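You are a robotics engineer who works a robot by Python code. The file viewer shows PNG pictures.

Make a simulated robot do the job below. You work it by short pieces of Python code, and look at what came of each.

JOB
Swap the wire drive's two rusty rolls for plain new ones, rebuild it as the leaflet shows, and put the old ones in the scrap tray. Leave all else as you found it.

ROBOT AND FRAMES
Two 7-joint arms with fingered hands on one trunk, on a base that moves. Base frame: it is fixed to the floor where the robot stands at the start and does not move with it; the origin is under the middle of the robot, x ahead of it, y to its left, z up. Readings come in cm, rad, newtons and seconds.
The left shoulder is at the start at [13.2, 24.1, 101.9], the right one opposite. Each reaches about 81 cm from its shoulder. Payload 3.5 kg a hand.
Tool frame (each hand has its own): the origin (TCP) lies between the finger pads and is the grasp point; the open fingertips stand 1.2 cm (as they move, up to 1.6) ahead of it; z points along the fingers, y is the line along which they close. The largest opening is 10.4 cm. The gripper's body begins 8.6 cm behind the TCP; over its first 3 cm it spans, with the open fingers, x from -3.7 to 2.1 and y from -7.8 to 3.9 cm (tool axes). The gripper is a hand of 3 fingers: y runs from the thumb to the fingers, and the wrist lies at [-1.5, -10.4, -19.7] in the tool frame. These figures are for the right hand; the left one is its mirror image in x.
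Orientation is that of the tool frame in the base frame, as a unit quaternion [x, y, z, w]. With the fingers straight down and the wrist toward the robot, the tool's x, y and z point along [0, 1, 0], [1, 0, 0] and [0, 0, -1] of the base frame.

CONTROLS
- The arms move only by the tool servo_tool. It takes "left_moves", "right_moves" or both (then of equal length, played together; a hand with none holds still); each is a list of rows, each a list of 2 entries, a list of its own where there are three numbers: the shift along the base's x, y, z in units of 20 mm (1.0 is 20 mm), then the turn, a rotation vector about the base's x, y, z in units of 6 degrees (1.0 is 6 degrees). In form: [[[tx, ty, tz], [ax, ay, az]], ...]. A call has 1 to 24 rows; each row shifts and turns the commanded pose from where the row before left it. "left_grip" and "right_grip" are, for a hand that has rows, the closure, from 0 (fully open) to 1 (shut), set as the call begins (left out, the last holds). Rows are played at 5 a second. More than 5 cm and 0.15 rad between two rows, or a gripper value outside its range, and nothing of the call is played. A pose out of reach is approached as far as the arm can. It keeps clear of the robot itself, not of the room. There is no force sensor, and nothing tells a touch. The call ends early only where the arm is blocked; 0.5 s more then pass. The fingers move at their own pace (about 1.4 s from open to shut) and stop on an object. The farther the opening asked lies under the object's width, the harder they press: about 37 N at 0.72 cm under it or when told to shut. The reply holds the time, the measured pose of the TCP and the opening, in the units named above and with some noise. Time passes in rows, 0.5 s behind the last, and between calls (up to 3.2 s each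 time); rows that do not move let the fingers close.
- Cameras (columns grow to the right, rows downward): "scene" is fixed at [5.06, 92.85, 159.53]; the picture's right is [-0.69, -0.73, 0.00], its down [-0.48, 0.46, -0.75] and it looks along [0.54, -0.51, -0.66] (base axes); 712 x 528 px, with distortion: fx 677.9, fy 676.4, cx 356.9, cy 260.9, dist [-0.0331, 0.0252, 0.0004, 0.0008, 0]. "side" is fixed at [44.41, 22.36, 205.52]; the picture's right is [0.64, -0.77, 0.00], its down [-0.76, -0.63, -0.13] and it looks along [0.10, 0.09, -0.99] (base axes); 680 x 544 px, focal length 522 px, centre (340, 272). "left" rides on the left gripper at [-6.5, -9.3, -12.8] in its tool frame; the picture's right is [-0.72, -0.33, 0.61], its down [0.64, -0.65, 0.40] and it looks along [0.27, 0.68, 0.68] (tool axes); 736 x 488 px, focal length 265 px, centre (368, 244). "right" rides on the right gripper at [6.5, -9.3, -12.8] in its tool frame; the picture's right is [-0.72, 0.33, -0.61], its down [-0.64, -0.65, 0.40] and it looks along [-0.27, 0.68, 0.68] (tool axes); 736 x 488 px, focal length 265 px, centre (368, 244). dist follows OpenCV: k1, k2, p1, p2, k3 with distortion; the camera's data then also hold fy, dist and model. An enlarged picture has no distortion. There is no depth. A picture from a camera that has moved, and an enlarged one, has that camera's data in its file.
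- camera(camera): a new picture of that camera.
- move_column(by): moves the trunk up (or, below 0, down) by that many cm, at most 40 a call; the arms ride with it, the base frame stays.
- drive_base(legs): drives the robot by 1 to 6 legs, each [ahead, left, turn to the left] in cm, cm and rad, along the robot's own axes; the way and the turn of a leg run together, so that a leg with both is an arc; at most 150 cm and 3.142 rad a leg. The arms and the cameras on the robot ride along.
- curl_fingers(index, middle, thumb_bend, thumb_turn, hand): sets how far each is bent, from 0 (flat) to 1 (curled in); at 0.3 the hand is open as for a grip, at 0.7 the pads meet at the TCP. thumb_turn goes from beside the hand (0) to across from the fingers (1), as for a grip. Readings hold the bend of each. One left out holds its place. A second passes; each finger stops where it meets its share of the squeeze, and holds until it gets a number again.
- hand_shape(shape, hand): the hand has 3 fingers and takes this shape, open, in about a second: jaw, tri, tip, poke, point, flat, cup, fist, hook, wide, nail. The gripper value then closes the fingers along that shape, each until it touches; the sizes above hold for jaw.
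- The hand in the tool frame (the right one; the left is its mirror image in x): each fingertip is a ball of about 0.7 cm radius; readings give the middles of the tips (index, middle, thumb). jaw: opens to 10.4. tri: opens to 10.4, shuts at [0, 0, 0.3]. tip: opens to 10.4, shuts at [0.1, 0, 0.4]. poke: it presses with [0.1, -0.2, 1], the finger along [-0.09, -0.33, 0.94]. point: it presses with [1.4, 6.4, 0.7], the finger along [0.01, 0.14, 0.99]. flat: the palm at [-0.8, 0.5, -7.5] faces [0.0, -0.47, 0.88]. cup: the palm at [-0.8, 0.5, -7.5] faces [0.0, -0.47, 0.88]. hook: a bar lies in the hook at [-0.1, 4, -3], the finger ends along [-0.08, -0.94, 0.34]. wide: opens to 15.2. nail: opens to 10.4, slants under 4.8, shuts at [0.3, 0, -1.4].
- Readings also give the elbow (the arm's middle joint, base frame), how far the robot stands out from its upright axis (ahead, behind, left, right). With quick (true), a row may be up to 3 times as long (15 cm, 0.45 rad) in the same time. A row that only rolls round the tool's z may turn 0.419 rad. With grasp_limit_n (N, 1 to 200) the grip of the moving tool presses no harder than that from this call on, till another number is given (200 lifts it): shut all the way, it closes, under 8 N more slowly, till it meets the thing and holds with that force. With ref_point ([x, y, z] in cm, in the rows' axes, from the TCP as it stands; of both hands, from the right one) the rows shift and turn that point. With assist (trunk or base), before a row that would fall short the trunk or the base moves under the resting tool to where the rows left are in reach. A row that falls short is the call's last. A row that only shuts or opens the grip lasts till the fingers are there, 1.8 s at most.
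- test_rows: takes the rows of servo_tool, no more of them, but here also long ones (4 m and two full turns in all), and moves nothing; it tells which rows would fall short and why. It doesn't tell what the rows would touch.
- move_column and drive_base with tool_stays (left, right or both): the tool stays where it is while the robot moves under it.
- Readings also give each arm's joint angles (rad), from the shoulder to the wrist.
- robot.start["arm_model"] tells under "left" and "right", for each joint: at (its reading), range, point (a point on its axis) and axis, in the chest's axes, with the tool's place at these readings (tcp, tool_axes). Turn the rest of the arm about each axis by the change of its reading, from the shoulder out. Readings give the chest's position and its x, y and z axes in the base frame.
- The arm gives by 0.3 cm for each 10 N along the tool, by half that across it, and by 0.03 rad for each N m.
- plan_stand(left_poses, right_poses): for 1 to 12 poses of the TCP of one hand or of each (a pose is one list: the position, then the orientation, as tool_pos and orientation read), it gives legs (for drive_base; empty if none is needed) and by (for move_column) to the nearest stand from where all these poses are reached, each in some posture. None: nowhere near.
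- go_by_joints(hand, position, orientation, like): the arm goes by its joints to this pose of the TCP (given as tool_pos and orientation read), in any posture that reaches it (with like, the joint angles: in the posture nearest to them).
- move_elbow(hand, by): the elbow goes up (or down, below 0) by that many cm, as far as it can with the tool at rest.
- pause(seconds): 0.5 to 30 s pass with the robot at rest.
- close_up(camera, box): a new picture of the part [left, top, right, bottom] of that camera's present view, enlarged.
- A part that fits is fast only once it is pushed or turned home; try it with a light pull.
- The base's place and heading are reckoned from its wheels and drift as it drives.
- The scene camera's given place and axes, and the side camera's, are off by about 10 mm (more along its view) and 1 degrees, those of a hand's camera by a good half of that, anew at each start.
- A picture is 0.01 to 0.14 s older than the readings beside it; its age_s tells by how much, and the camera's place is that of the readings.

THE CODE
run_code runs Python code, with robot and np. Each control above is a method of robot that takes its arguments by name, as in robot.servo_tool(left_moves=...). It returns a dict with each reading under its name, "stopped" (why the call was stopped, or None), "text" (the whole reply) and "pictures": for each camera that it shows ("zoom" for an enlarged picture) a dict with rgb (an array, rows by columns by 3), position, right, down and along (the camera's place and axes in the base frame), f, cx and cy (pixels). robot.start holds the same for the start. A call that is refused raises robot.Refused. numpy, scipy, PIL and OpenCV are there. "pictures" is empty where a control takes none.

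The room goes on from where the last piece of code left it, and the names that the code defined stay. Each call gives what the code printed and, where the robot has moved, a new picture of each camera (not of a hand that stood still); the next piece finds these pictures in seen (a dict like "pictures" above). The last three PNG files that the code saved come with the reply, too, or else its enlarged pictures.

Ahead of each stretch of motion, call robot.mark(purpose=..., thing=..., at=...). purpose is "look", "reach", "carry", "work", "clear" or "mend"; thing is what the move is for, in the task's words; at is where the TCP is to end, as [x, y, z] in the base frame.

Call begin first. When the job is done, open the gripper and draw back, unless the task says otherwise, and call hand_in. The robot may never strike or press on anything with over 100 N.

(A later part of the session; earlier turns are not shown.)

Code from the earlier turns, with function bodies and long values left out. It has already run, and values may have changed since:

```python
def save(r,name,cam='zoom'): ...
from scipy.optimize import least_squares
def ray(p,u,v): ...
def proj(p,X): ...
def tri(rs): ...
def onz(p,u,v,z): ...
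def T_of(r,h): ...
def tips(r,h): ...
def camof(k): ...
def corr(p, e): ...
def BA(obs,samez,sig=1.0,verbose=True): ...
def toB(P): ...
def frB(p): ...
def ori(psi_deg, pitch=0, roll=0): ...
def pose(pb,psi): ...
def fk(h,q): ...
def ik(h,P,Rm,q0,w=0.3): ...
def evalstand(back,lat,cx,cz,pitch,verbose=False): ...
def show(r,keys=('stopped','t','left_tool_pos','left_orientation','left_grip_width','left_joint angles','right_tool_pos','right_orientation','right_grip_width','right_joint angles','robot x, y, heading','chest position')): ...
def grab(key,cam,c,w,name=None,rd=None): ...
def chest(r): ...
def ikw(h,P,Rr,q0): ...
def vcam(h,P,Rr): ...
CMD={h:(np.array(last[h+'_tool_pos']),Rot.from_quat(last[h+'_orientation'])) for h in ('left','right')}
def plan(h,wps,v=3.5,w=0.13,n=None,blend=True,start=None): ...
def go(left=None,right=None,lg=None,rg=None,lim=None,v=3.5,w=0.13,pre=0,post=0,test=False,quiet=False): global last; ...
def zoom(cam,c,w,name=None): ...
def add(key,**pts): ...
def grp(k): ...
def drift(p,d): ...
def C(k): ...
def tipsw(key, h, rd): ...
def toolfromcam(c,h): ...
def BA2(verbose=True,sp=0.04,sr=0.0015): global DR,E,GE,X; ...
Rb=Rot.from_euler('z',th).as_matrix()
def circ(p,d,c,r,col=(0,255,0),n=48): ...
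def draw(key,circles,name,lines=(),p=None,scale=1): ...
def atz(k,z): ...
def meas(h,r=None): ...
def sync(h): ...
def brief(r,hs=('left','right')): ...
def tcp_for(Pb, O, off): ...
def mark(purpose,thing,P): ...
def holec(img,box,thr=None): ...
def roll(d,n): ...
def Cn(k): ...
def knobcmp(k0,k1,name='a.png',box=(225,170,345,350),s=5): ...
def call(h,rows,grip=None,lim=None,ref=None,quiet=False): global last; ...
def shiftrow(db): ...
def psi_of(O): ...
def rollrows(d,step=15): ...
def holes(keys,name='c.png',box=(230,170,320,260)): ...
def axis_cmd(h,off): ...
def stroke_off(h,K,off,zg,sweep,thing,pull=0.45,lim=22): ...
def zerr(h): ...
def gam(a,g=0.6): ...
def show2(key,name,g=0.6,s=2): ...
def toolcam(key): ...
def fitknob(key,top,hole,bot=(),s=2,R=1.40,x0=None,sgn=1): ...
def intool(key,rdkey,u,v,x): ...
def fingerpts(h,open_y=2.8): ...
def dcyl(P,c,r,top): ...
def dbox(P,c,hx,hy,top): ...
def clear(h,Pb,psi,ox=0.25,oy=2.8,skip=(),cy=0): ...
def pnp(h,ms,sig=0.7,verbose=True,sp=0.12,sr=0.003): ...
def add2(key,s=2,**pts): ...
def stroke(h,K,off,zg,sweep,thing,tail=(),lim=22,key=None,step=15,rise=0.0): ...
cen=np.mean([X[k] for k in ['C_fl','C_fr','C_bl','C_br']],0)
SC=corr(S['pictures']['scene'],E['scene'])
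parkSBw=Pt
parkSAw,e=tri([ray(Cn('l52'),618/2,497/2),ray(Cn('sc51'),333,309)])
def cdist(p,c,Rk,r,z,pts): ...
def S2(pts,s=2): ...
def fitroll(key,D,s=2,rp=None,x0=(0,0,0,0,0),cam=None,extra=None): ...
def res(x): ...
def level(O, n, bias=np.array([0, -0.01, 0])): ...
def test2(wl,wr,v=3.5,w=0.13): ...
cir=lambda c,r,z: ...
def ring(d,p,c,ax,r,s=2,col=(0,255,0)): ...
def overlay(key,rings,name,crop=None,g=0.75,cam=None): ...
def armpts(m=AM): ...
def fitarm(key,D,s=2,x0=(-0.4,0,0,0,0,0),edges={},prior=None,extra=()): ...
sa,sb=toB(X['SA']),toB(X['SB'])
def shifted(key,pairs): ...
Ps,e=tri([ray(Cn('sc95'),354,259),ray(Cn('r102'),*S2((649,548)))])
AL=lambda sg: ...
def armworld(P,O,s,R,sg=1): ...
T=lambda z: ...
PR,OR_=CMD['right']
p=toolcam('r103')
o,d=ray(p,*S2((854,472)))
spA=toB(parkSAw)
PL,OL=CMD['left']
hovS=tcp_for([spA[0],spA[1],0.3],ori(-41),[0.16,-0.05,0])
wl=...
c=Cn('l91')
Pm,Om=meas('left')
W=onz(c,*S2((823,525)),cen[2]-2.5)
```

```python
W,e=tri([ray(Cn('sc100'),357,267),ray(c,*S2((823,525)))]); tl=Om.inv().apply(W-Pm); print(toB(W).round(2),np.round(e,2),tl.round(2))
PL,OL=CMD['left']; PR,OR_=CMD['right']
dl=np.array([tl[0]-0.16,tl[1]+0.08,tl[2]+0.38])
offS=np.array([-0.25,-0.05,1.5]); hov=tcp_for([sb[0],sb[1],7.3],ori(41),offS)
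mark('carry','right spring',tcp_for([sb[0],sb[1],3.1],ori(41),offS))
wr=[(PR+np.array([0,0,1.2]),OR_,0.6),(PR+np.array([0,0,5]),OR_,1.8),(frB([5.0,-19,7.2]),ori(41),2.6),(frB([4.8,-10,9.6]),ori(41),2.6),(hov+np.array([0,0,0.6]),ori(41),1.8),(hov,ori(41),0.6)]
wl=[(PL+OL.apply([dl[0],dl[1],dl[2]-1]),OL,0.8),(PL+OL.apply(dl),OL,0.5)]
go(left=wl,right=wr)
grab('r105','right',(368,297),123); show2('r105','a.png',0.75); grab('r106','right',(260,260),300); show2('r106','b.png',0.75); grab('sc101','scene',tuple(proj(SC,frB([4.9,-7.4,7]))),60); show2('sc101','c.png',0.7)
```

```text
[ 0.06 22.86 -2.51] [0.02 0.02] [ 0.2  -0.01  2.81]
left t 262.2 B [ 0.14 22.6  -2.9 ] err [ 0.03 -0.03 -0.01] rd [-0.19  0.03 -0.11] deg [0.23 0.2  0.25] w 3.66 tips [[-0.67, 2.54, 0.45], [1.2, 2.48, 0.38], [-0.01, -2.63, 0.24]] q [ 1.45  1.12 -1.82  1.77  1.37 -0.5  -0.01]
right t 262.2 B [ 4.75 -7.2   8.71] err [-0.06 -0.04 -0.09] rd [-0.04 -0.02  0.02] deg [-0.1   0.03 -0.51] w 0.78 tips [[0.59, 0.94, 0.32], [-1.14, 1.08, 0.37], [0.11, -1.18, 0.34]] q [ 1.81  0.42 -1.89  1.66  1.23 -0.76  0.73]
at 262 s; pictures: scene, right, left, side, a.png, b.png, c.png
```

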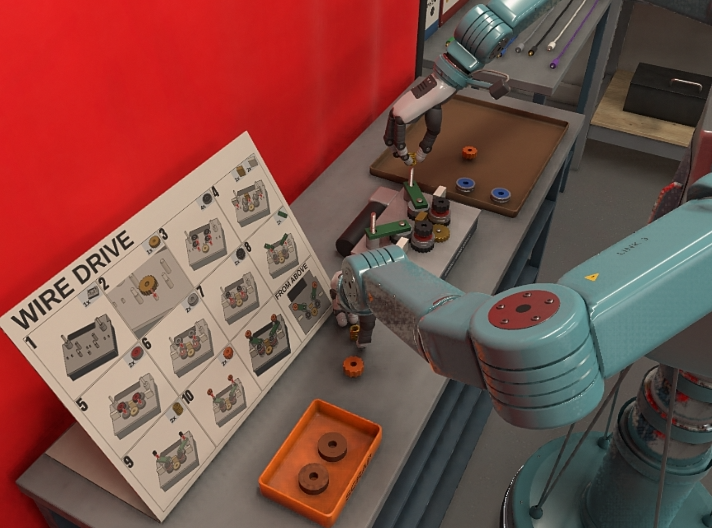

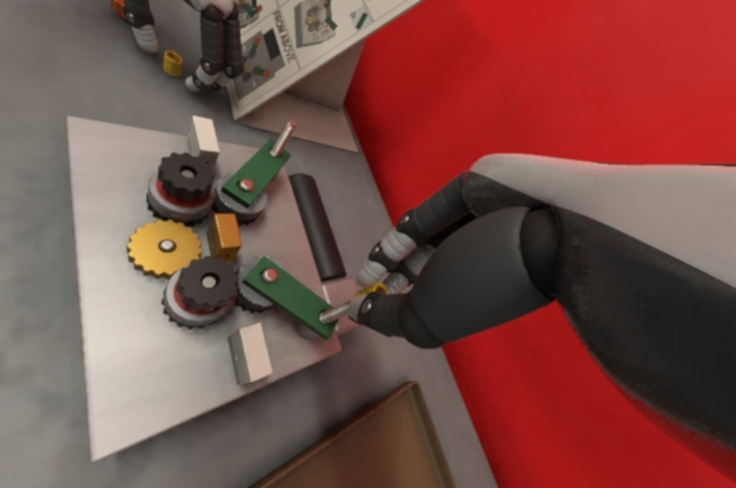

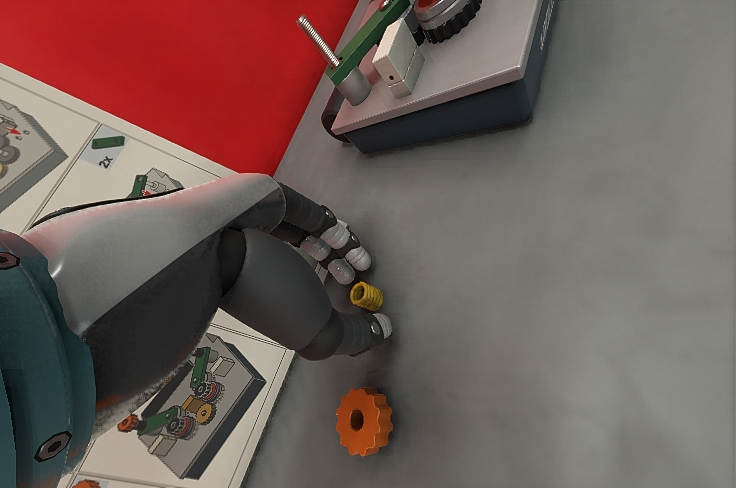

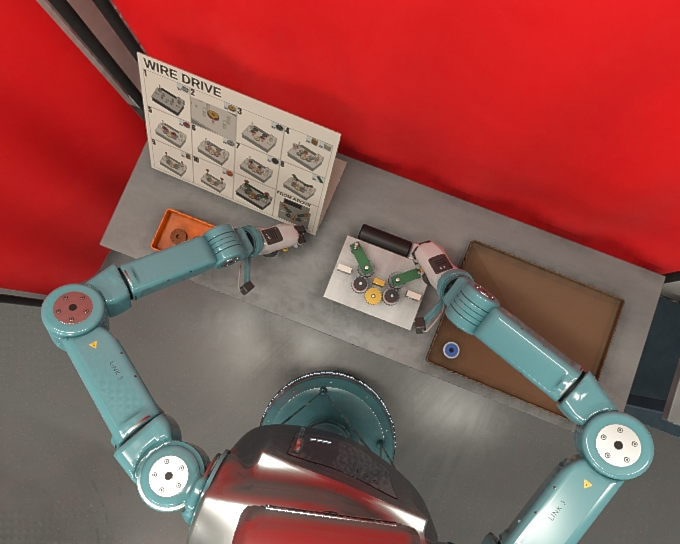

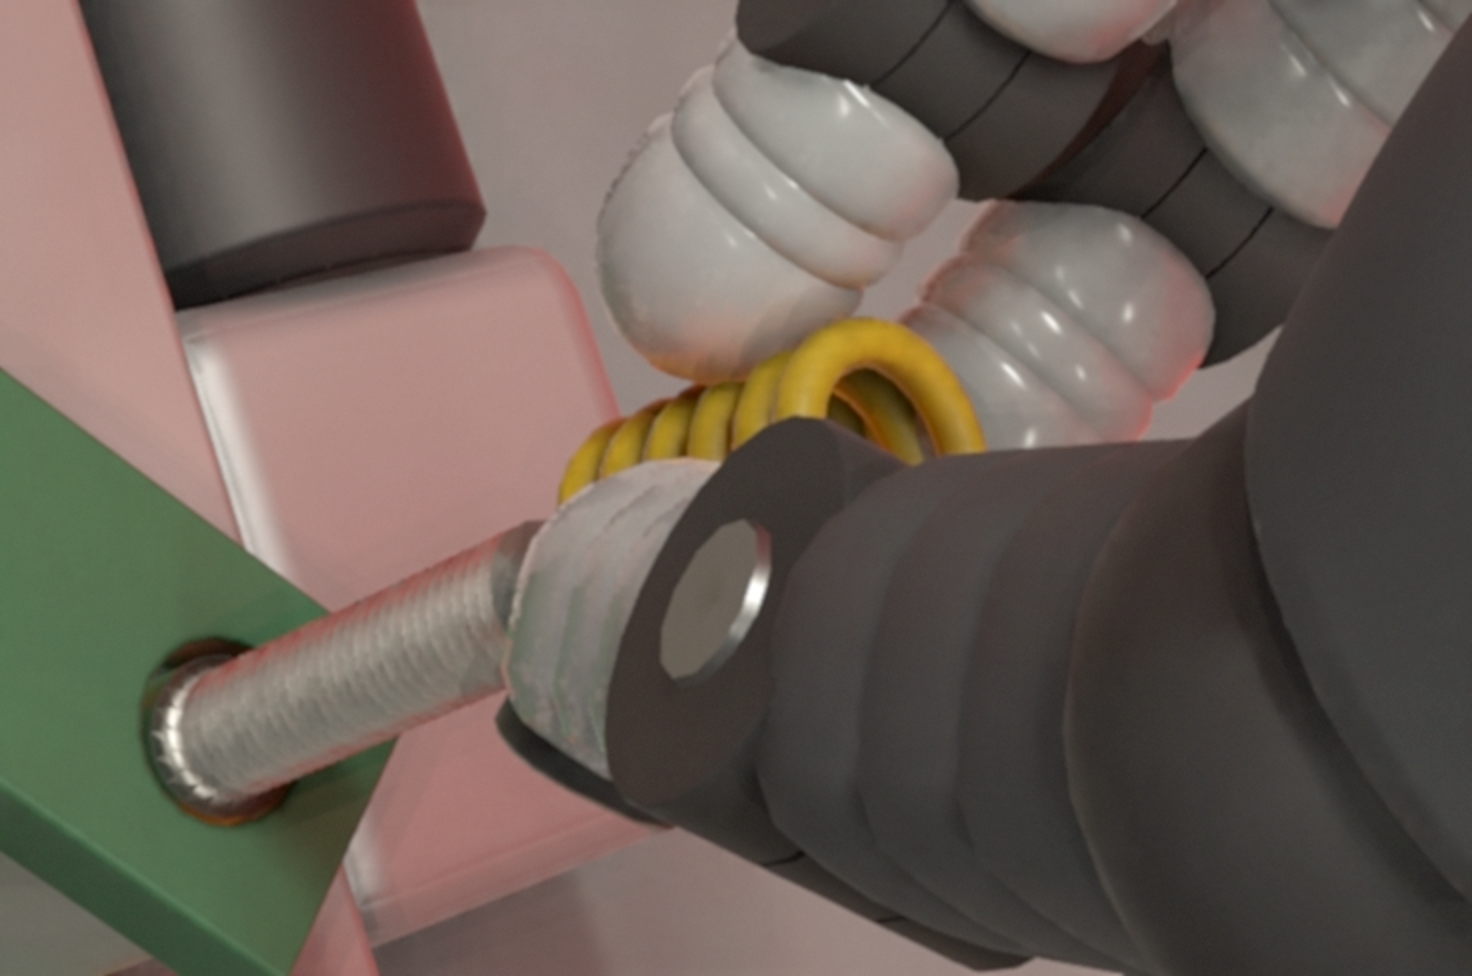

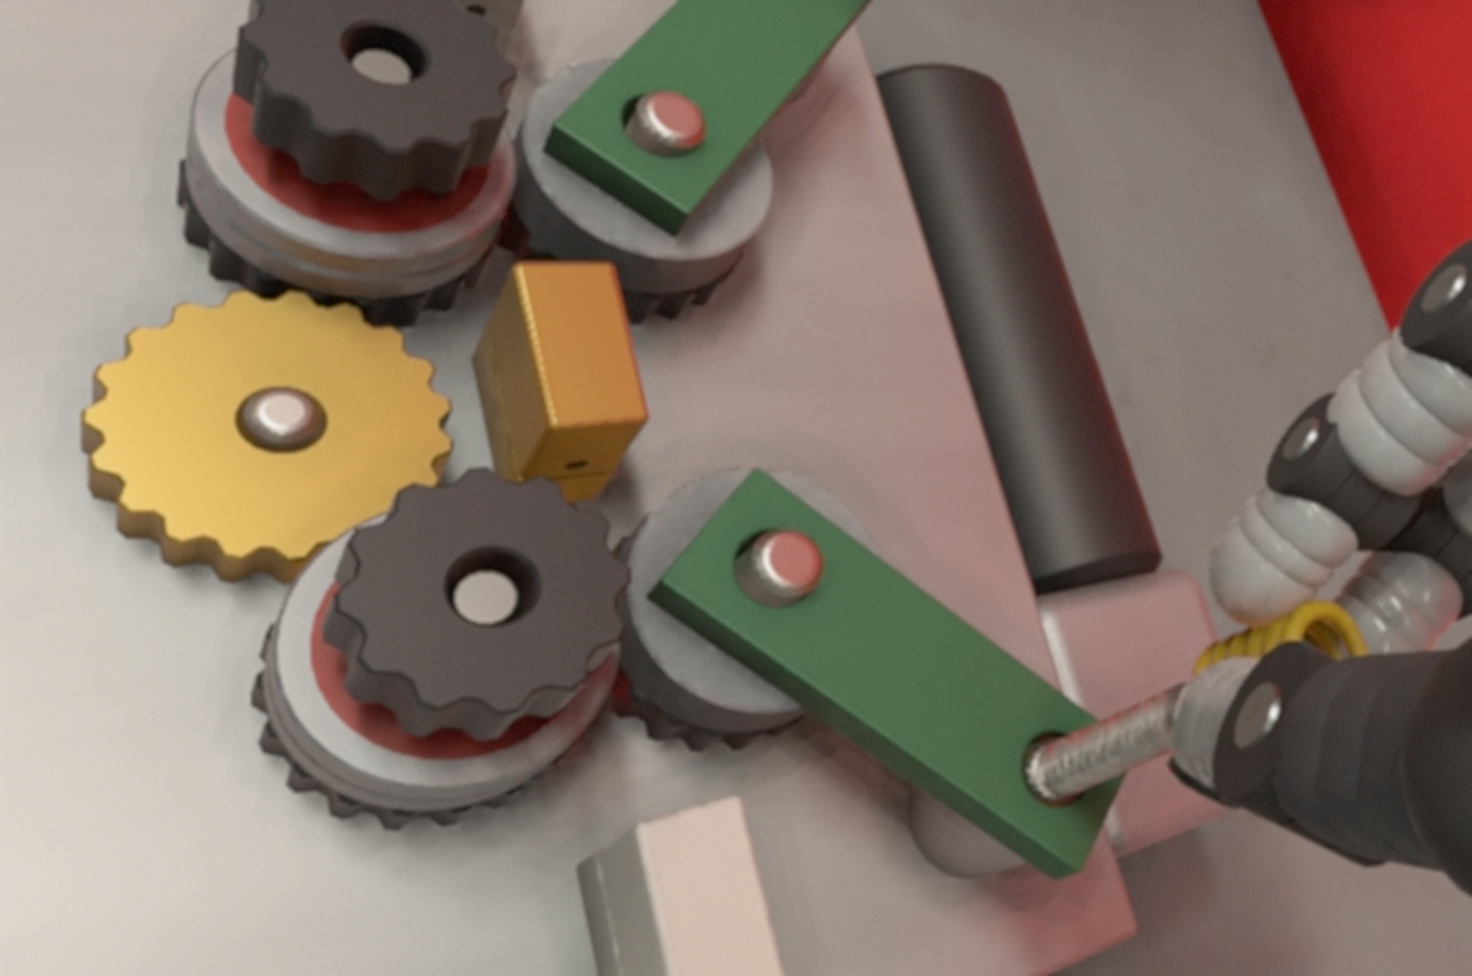

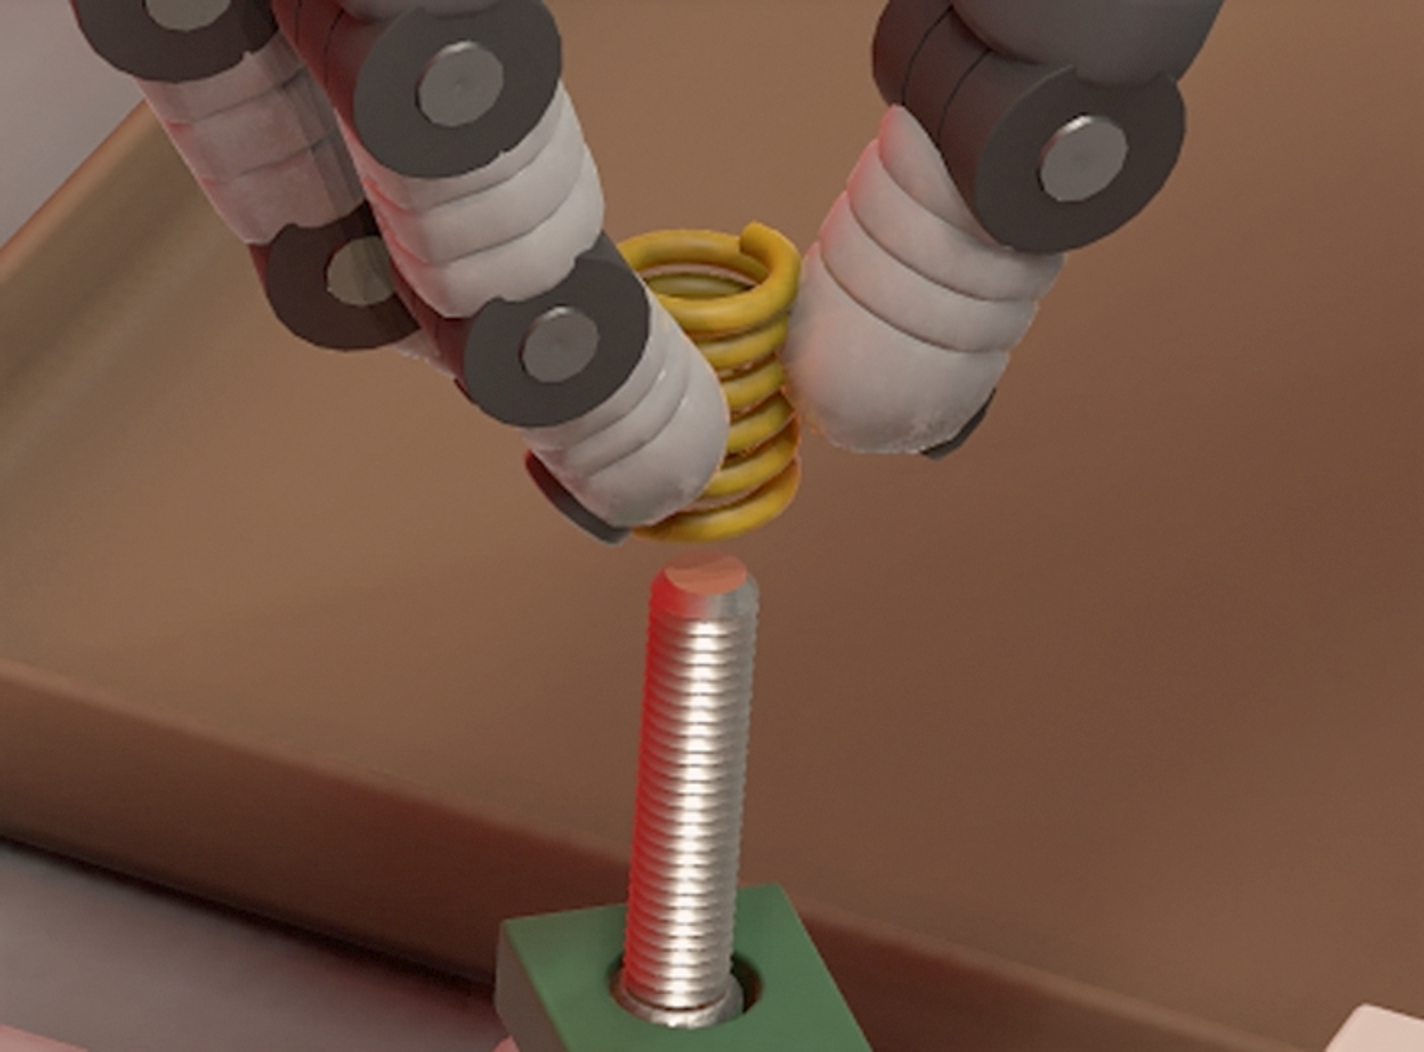

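```python
from scipy.spatial import ConvexHull
SPR=dict(R=0.62,r=0.13,h=1.65)
def sprhull(cam,c,n,m=SPR):
    n=n/np.linalg.norm(n); u=np.cross(n,[1,0,0]); u/=np.linalg.norm(u); v=np.cross(n,u)
    t=np.linspace(0,2*np.pi,72,endpoint=False); f=np.linspace(0,2*np.pi,24,endpoint=False); T_,F_=np.meshgrid(t,f)
    rad=(m['R']+m['r']*np.cos(F_)).ravel(); zz=(m['r']*np.sin(F_)).ravel(); tt=T_.ravel()
    Q=np.outer(rad*np.cos(tt),u)+np.outer(rad*np.sin(tt),v)+np.outer(zz,n)
    uv=proj(cam,np.vstack([c+Q,c+Q+m['h']*n])).T
    return ConvexHull(uv).equations
def sprres(cam,c,n,pts,m=SPR):
    eq=sprhull(cam,c,n,m); return [(eq[:,:2]@q+eq[:,2]).max() for q in pts]
def fitspring(views,c0,m=SPR,n0=(0,0,-1),wt=None):
    def res(x):
        n=np.array([x[3],x[4],n0[2]]); r=[]
        for cam,pts,w in views: r+=[w*a for a in sprres(cam,x[:3],n,S2(pts),m)]
        return np.array(r)
    so=least_squares(res,np.r_[c0,n0[0],n0[1]],diff_step=None,x_scale=[.1,.1,.1,.05,.05],method='trf',jac='3-point'); x=so.x; n=np.array([x[3],x[4],n0[2]]); n/=np.linalg.norm(n)
    sd=np.sqrt(np.diag(np.linalg.inv(so.jac.T@so.jac)))*1.5
    print('top',toB(x[:3]).round(2),'mouth',toB(x[:3]+(m['h']+m['r'])*n).round(2),'axis',(n@Rb).round(3),'rms',np.sqrt(np.mean(so.fun**2)).round(1),'sd',sd.round(2))
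    return x[:3],n
p103=[(830,321),(890,335),(945,405),(970,490),(955,575),(915,617),(860,640),(800,665),(740,688),(680,703),(620,685),(560,620),(533,535),(548,470),(590,432),(680,388),(760,348)]
s95=[(700,483),(650,492),(631,520),(622,620),(617,675),(640,708),(700,720),(755,705),(772,665),(780,590),(786,530),(770,496)]
def res(x):
    m=dict(R=x[3],r=0.13,h=x[4]); n=np.array([0,0,-1.])
    return np.r_[sprres(Cn('r103'),x[:3],n,S2(p103),m),sprres(Cn('sc95'),x[:3],n,S2(s95),m)]
so=least_squares(res,np.r_[Ps,0.62,1.65]); print(toB(so.x[:3]).round(2),so.x[3:].round(2),np.sqrt(np.mean(so.fun**2)))
SPR.update(R=so.x[3],h=so.x[4])
P,O,camf=pnp('right',[('r106','BB',(493,587),2),('r106','G',(282,412),2),('r106','PA',(678,116),2),('r106','BA',(383,52),2),('r106','PB',(795,558),2)],sig=0.8)
cs=shifted('sc101',[('SB',S2((705,572)))])
p105=[(865,318),(915,330),(960,380),(985,445),(810,335),(745,378),(685,393),(620,419),(580,448),(558,495)]
s101=[(680,229),(630,238),(800,265),(800,420),(800,470),(790,503),(760,527),(700,541),(650,537)]
c105,n105=fitspring([(camf('r105'),p105,1),(cs,s101,1)],P+O.apply([-0.25,-0.05,-0.3]))
print('in tool',O.inv().apply(c105-P).round(2),O.inv().apply(n105).round(3))
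```

```text
[  5.37 -24.04  -2.24] [0.62 1.61] 1.616114766145118
pnp [ 4.85 -7.22  8.71] shift [ 0.1  -0.01  0.  ] [ 0.1  -0.02 -0.03] sd [0.02 0.03 0.05] res [ 0.2  0.3  1.   0.2 -0.9 -0.6  0.4 -0.8 -0.9  0.8] vs cmd [ 0.04 -0.05 -0.09] [ 0.01  0.01 -0.54]
2D shift [ 0.6 -0.1]
top [ 5.21 -7.47  8.94] mouth [ 5.05 -7.43  7.21] axis [-0.092  0.023 -0.995] rms 2.1 sd [0.02 0.01 0.01 0.02 0.01]
in tool [-0.42  0.11 -0.23] [ 0.077 -0.055  0.996]
at 262 s; pictures: none, as the robot has not moved
```

```python
CMD['right']=(P,O); nt=O.inv().apply(n105); mo=O.inv().apply(c105+(SPR['h']+SPR['r'])*n105-P)
Ot=level(O,nt,bias=np.zeros(3)); T=lambda z: tcp_for([4.925,-7.39,z],Ot,mo)
go(right=[(T(6.95),Ot,0.2),(T(5.6),Ot,0.3)],w=0.035)
grab('r107','right',(368,297),123); show2('r107','a.png',0.75); grab('sc102','scene',tuple(proj(SC,frB([4.9,-7.4,6]))),60); show2('sc102','c.png',0.7)
```

```text
right t 264.2 B [ 4.4  -7.18  7.13] err [-0.19 -0.03  0.06] rd [-0.16 -0.06 -0.03] deg [-0.14  0.09  0.07] w 0.79 tips [[0.65, 0.66, 0.38], [-1.12, 0.98, 0.32], [0.11, -0.78, 0.24]] q [ 1.79  0.42 -1.92  1.74  1.   -0.77  0.9 ]
at 264 s; pictures: scene, right, side, a.png, c.png
```

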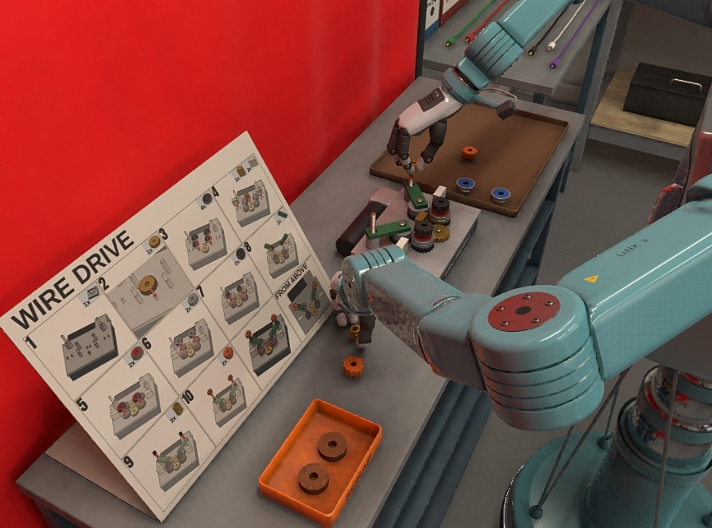

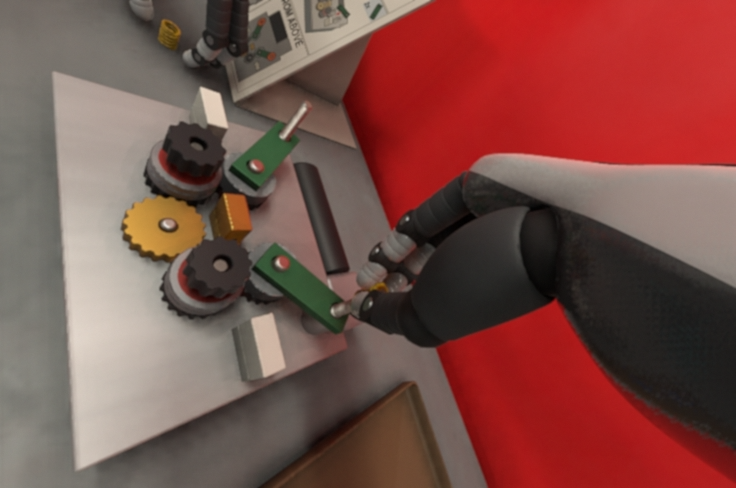

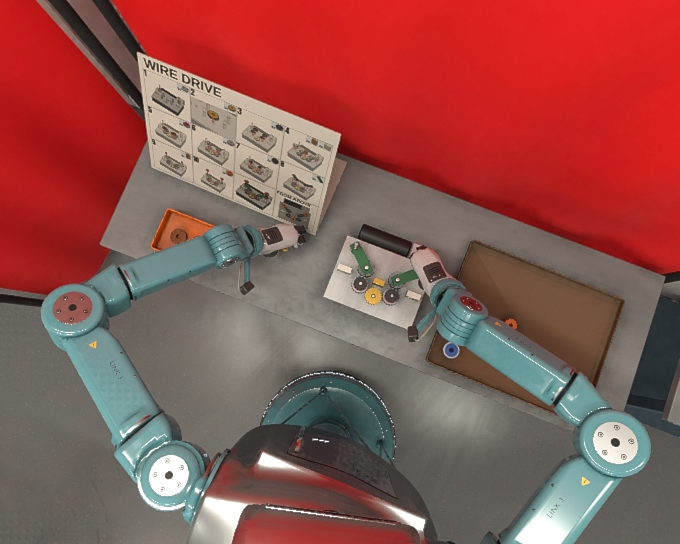

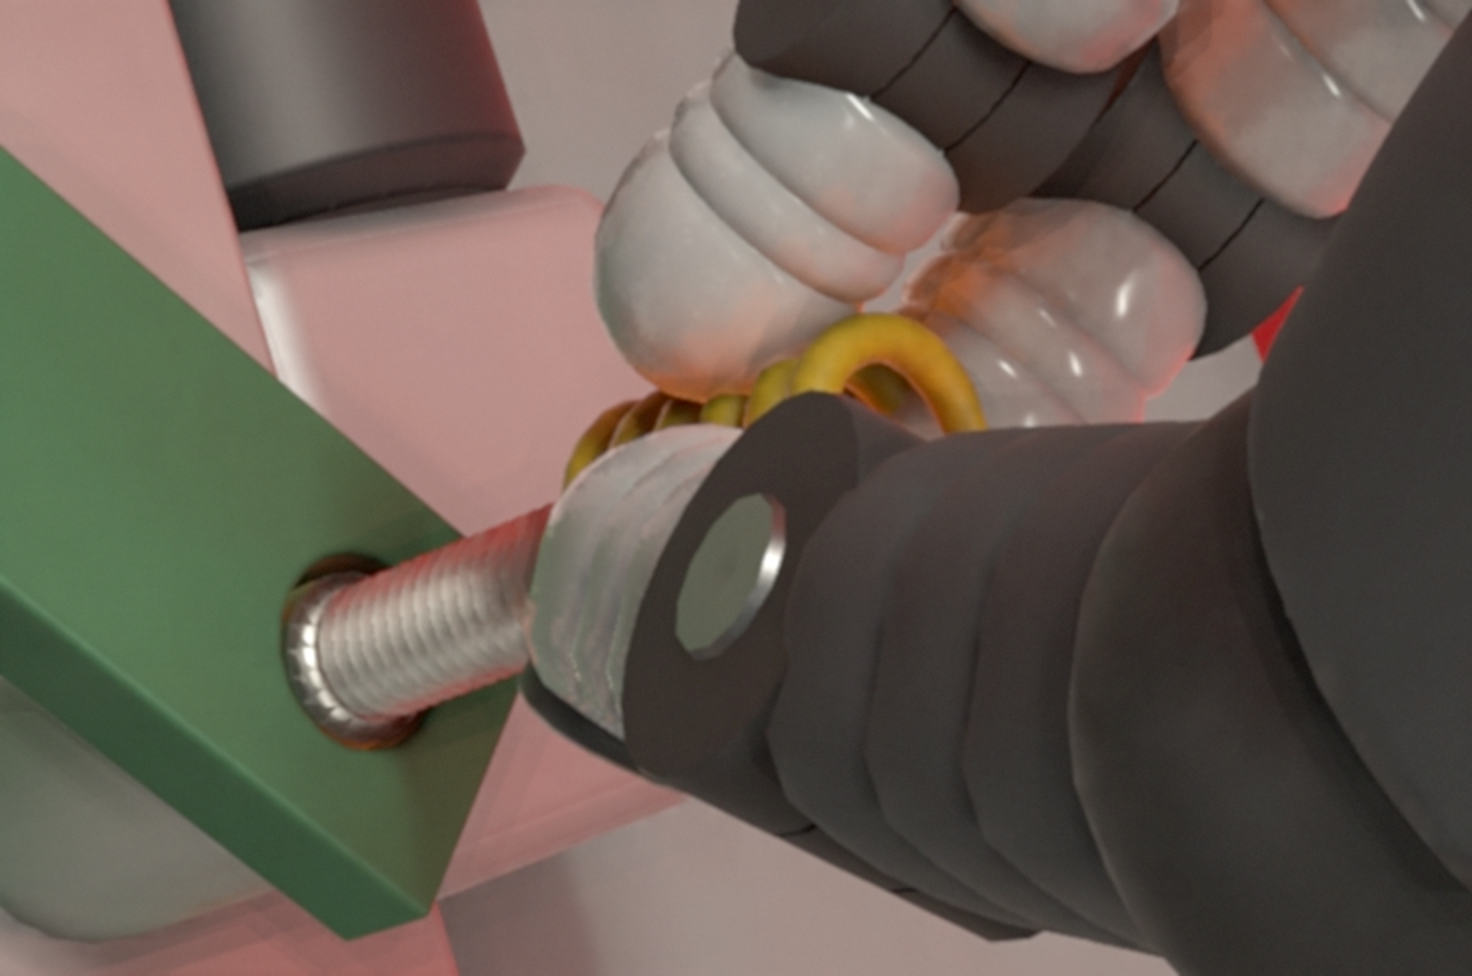

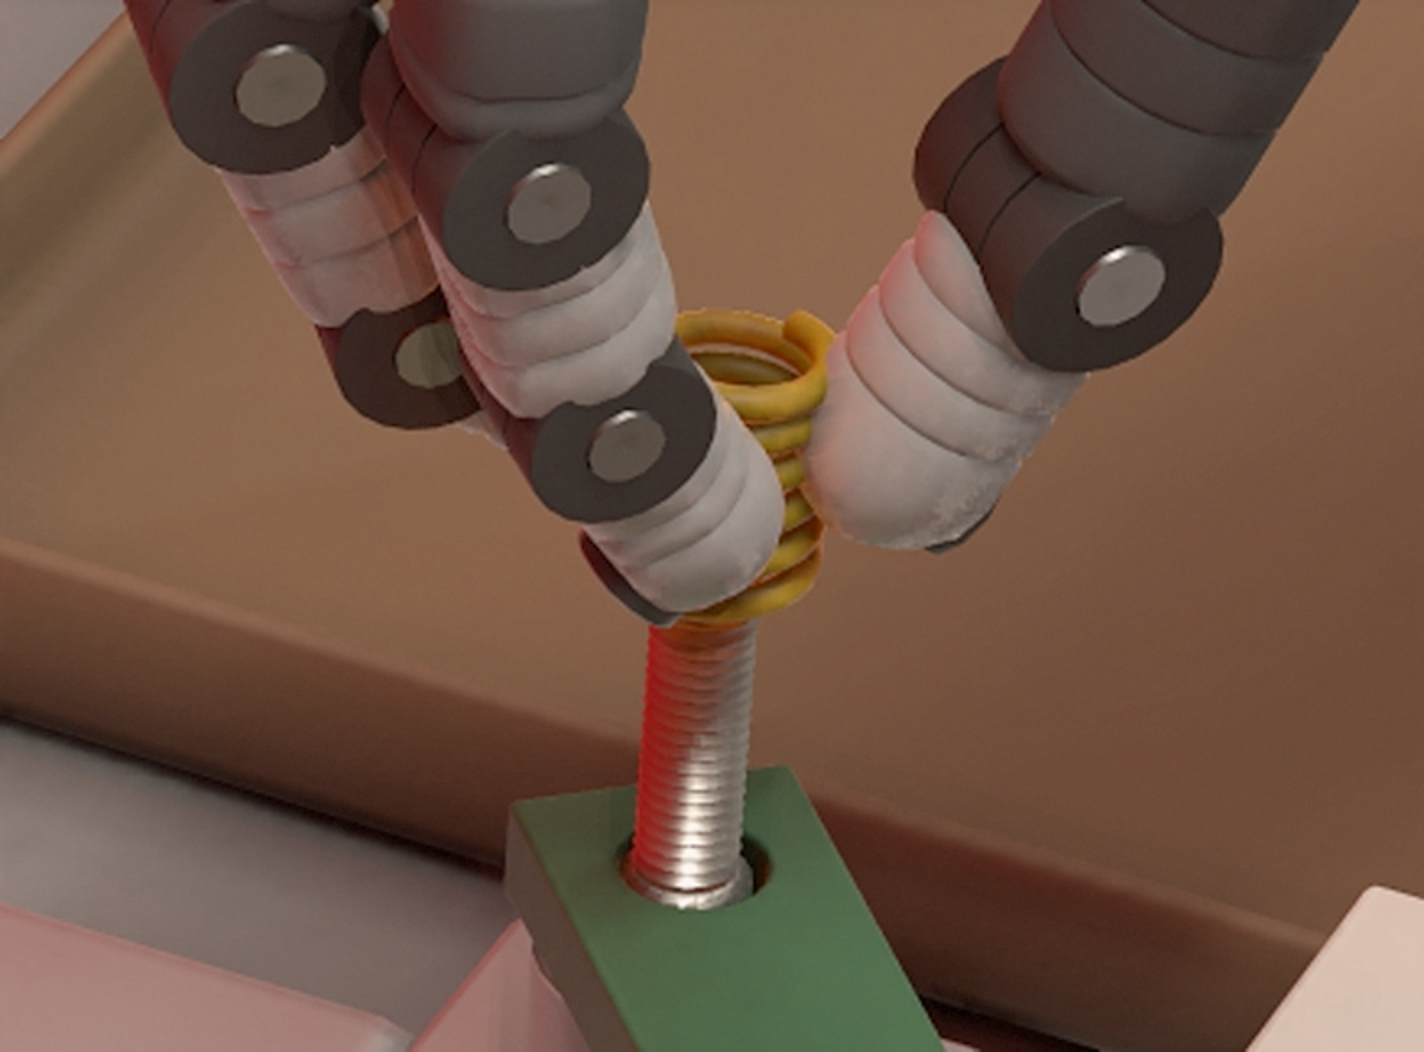

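```python
PR,OR_=CMD['right']; da=Rb@np.array([0.1,0,0])
go(right=[(PR+da+np.array([0,0,-0.4]),OR_,0.3),(PR+da+np.array([0,0,-2.42]),OR_,0.35)],left=[],lg=1.0,lim=5)
grab('r108','right',(368,297),123,'a.png'); grab('sc103','scene',tuple(proj(SC,frB([4.9,-7.4,5]))),60); show2('sc103','c.png',0.7); grab('l92','left',(368,297),123,'b.png')
```

```text
left t 266.2 B [ 0.14 22.61 -2.91] err [ 0.03 -0.02 -0.02] rd [-0.18  0.05 -0.12] deg [0.22 0.21 0.26] w 0.71 tips [[-0.66, 1.1, 0.45], [1.11, 0.93, 0.43], [-0.11, -1.24, 0.38]] q [ 1.45  1.12 -1.82  1.77  1.37 -0.51 -0.01]
right t 266.2 B [ 4.55 -7.1   4.62] err [-0.14  0.04 -0.03] rd [-0.11 -0.07  0.2 ] deg [-0.15  0.06  0.27] w 0.75 tips [[0.65, 0.66, 0.38], [-1.16, 0.86, 0.27], [0.11, -0.78, 0.24]] q [ 1.73  0.42 -1.93  1.71  0.93 -0.75  0.92]
at 266 s; pictures: scene, right, left, side, a.png, c.png, b.png
```

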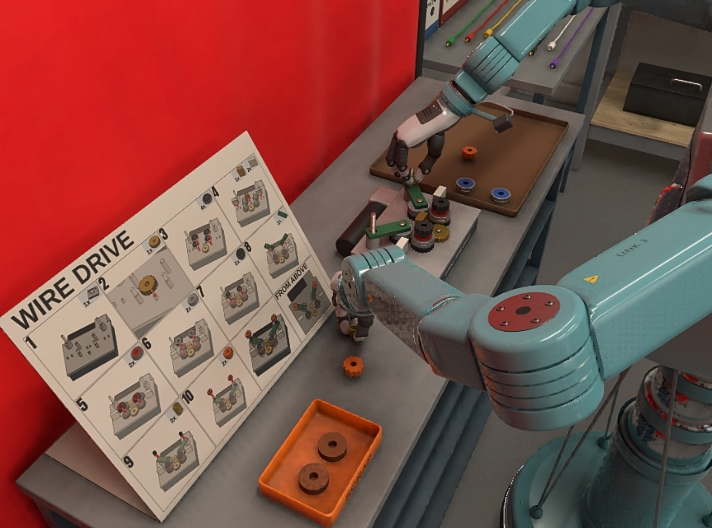

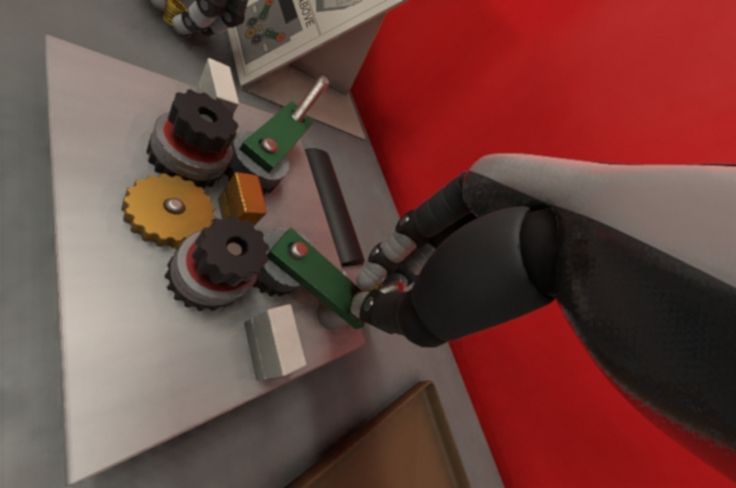

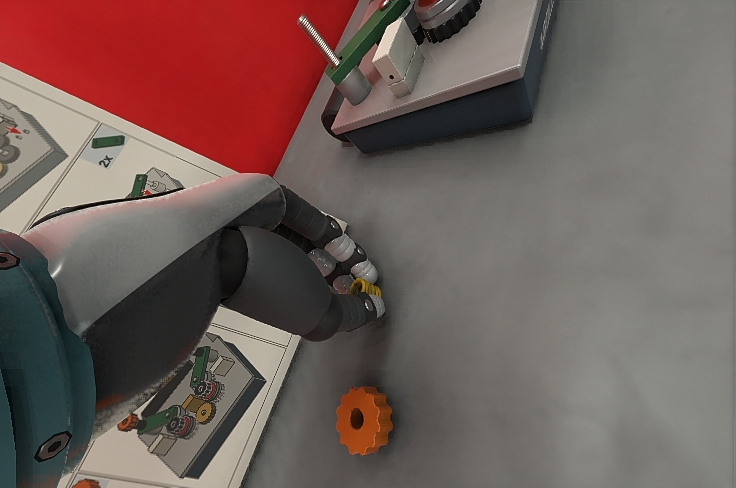

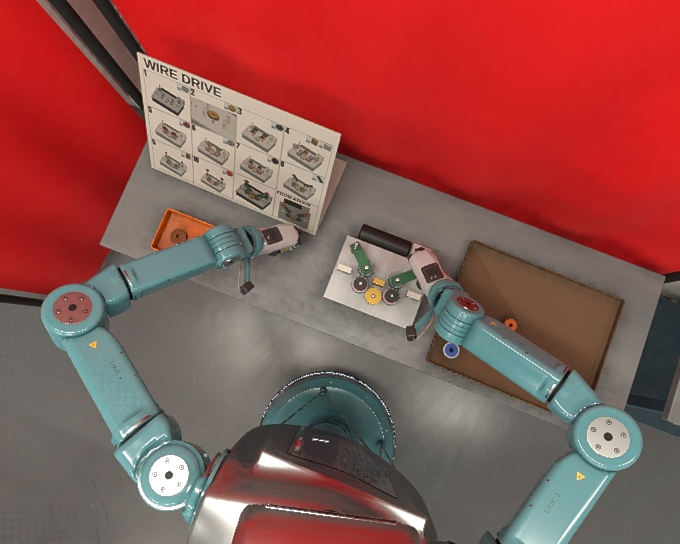

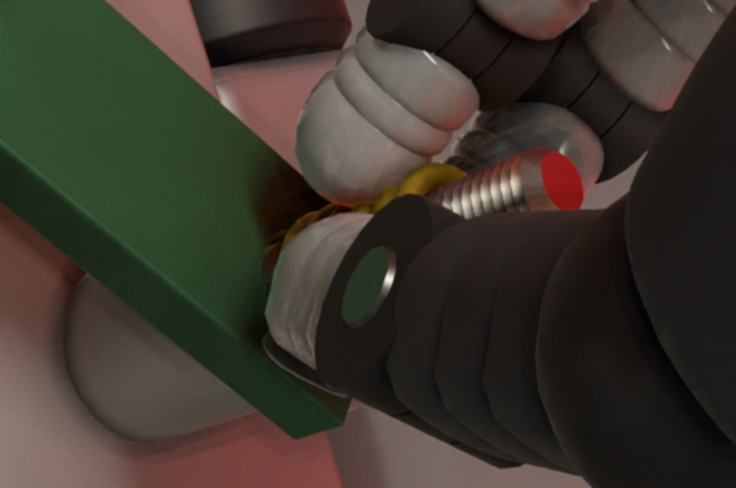

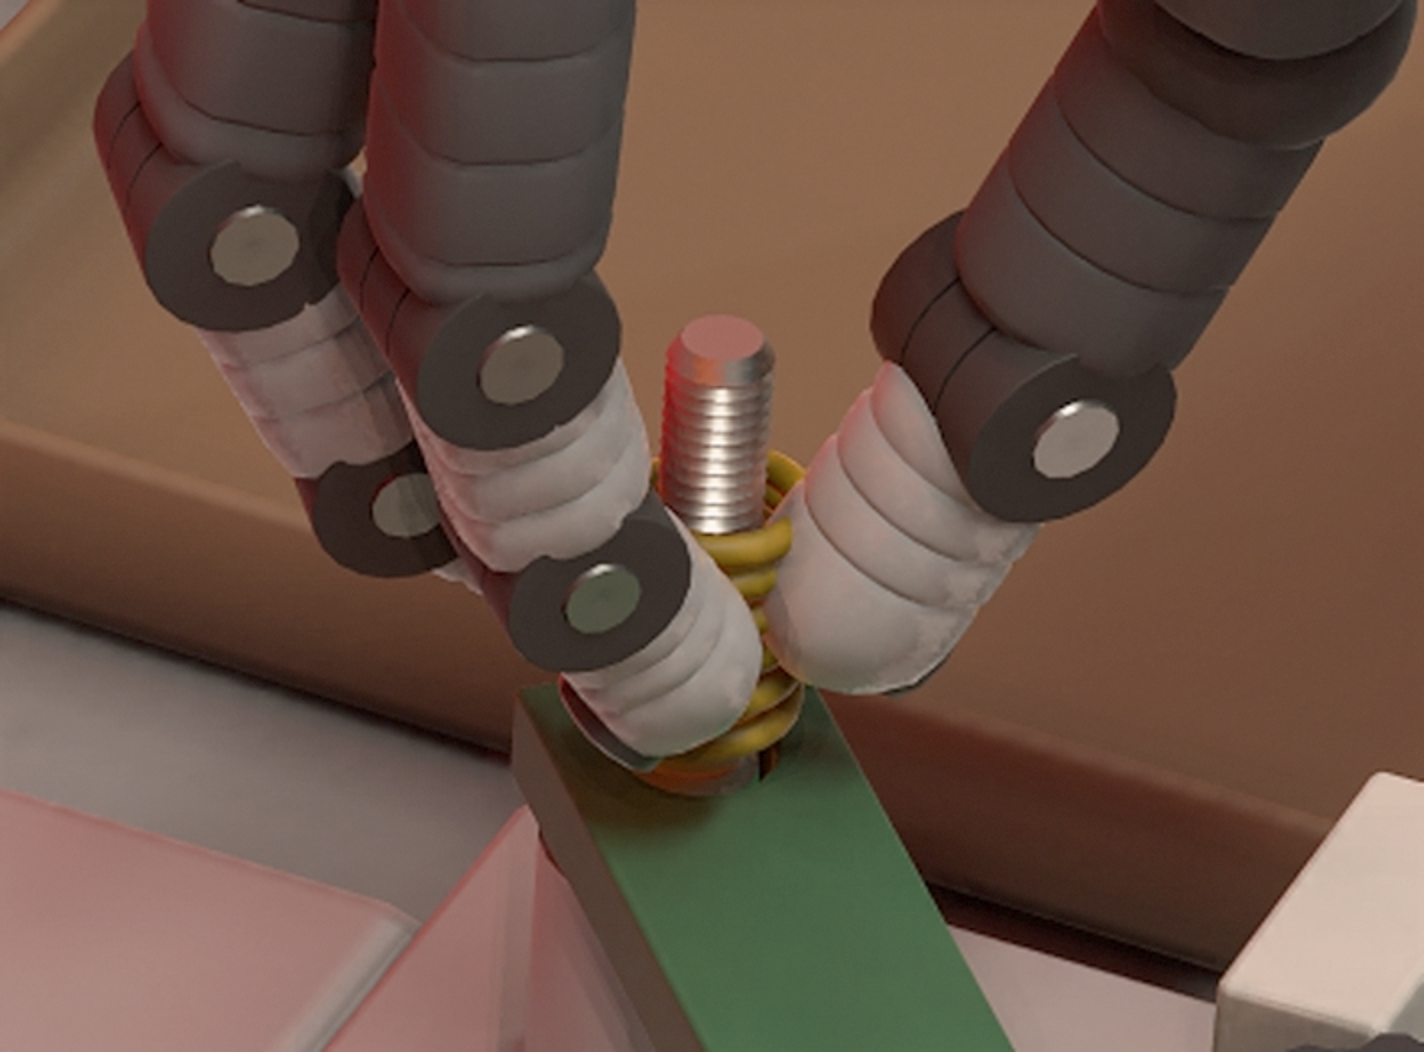

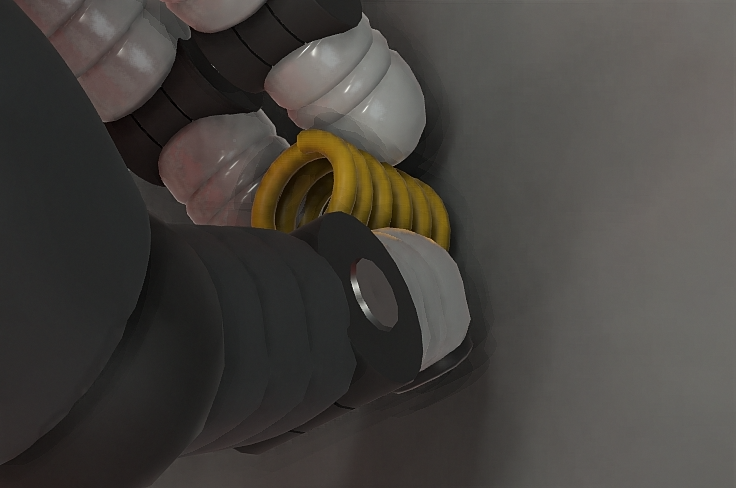

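```python
PL,OL=CMD['left']; PR,OR_=CMD['right']
offSL=np.array([0.25,0.0,1.5]); hov=tcp_for([sa[0],sa[1],7.3],ori(-41),offSL)
mark('carry','left spring (left hand); right knob (right hand)',tcp_for([sa[0],sa[1],3.1],ori(-41),offSL))
wl=[(PL+np.array([0,0,1.2]),OL,0.6),(PL+np.array([0,0,5]),OL,1.6),(frB([1.2,18.5,7.2]),ori(-41),2.2),(frB([4.4,9.8,9.6]),ori(-41),2.2),(hov+np.array([0,0,0.6]),ori(-41),1.6),(hov,ori(-41),0.6)]
offKR=np.array([-0.25,0.03,0]); hovK=tcp_for([2.0,-30.85,0.9],ori(35),offKR)
wr=[(PR+np.array([0,0,-0.12]),OR_,0.04),(PR+np.array([0,0,1.2]),OR_,1.0),(PR+np.array([0,0,4.0]),ori(41),1.8),(frB([4.2,-12,8.8]),ori(41),2.8),(frB([2.2,-28,5.6]),ori(36),3.4),(hovK+np.array([0,0,1.6]),ori(35),2.4),(hovK,ori(35),1.4)]
test2(wl,wr)
go(left=wl,right=wr,rg=0.58)
grab('l93','left',(368,297),123); show2('l93','a.png',0.75); grab('l94','left',(476,250),300); show2('l94','b.png',0.75); grab('sc104','scene',tuple(proj(SC,frB([4.9,7.4,7]))),60); show2('sc104','c.png',0.6)
```

```text
15 16 every row is in reach
left fingertips at the last pose, as now bent (base frame): [[63.8, 30.6, 97.8], [64.3, 32.2, 97.8], [61.8, 31.9, 97.9]]
right fingertips at the last pose, as now bent (base frame): [[71.6, -4.6, 90.2], [73.0, -5.4, 90.2], [71.0, -6.2, 90.3]]
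left t 269.9 B [4.79 7.18 8.83] err [ 0.03 -0.01  0.03] rd [-0.11  0.   -0.08] deg [0.2  0.08 0.38] w 0.82 tips [[-0.66, 1.1, 0.45], [1.11, 0.93, 0.43], [-0.04, -1.4, 0.27]] q [ 1.68  0.75 -1.71  1.78  1.28 -0.83  0.43]
right t 269.9 B [  1.73 -30.75   0.88] err [-0.11 -0.09 -0.02] rd [-0.08 -0.13  0.04] deg [-0.19  0.    0.13] w 4.32 tips [[0.62, 2.84, 0.32], [-1.04, 2.82, 0.5], [-0.04, -3.15, 0.3]] q [ 1.77  1.03 -2.1   1.83  1.24 -0.49  0.37]
at 270 s; pictures: scene, right, left, side, a.png, b.png, c.png
```

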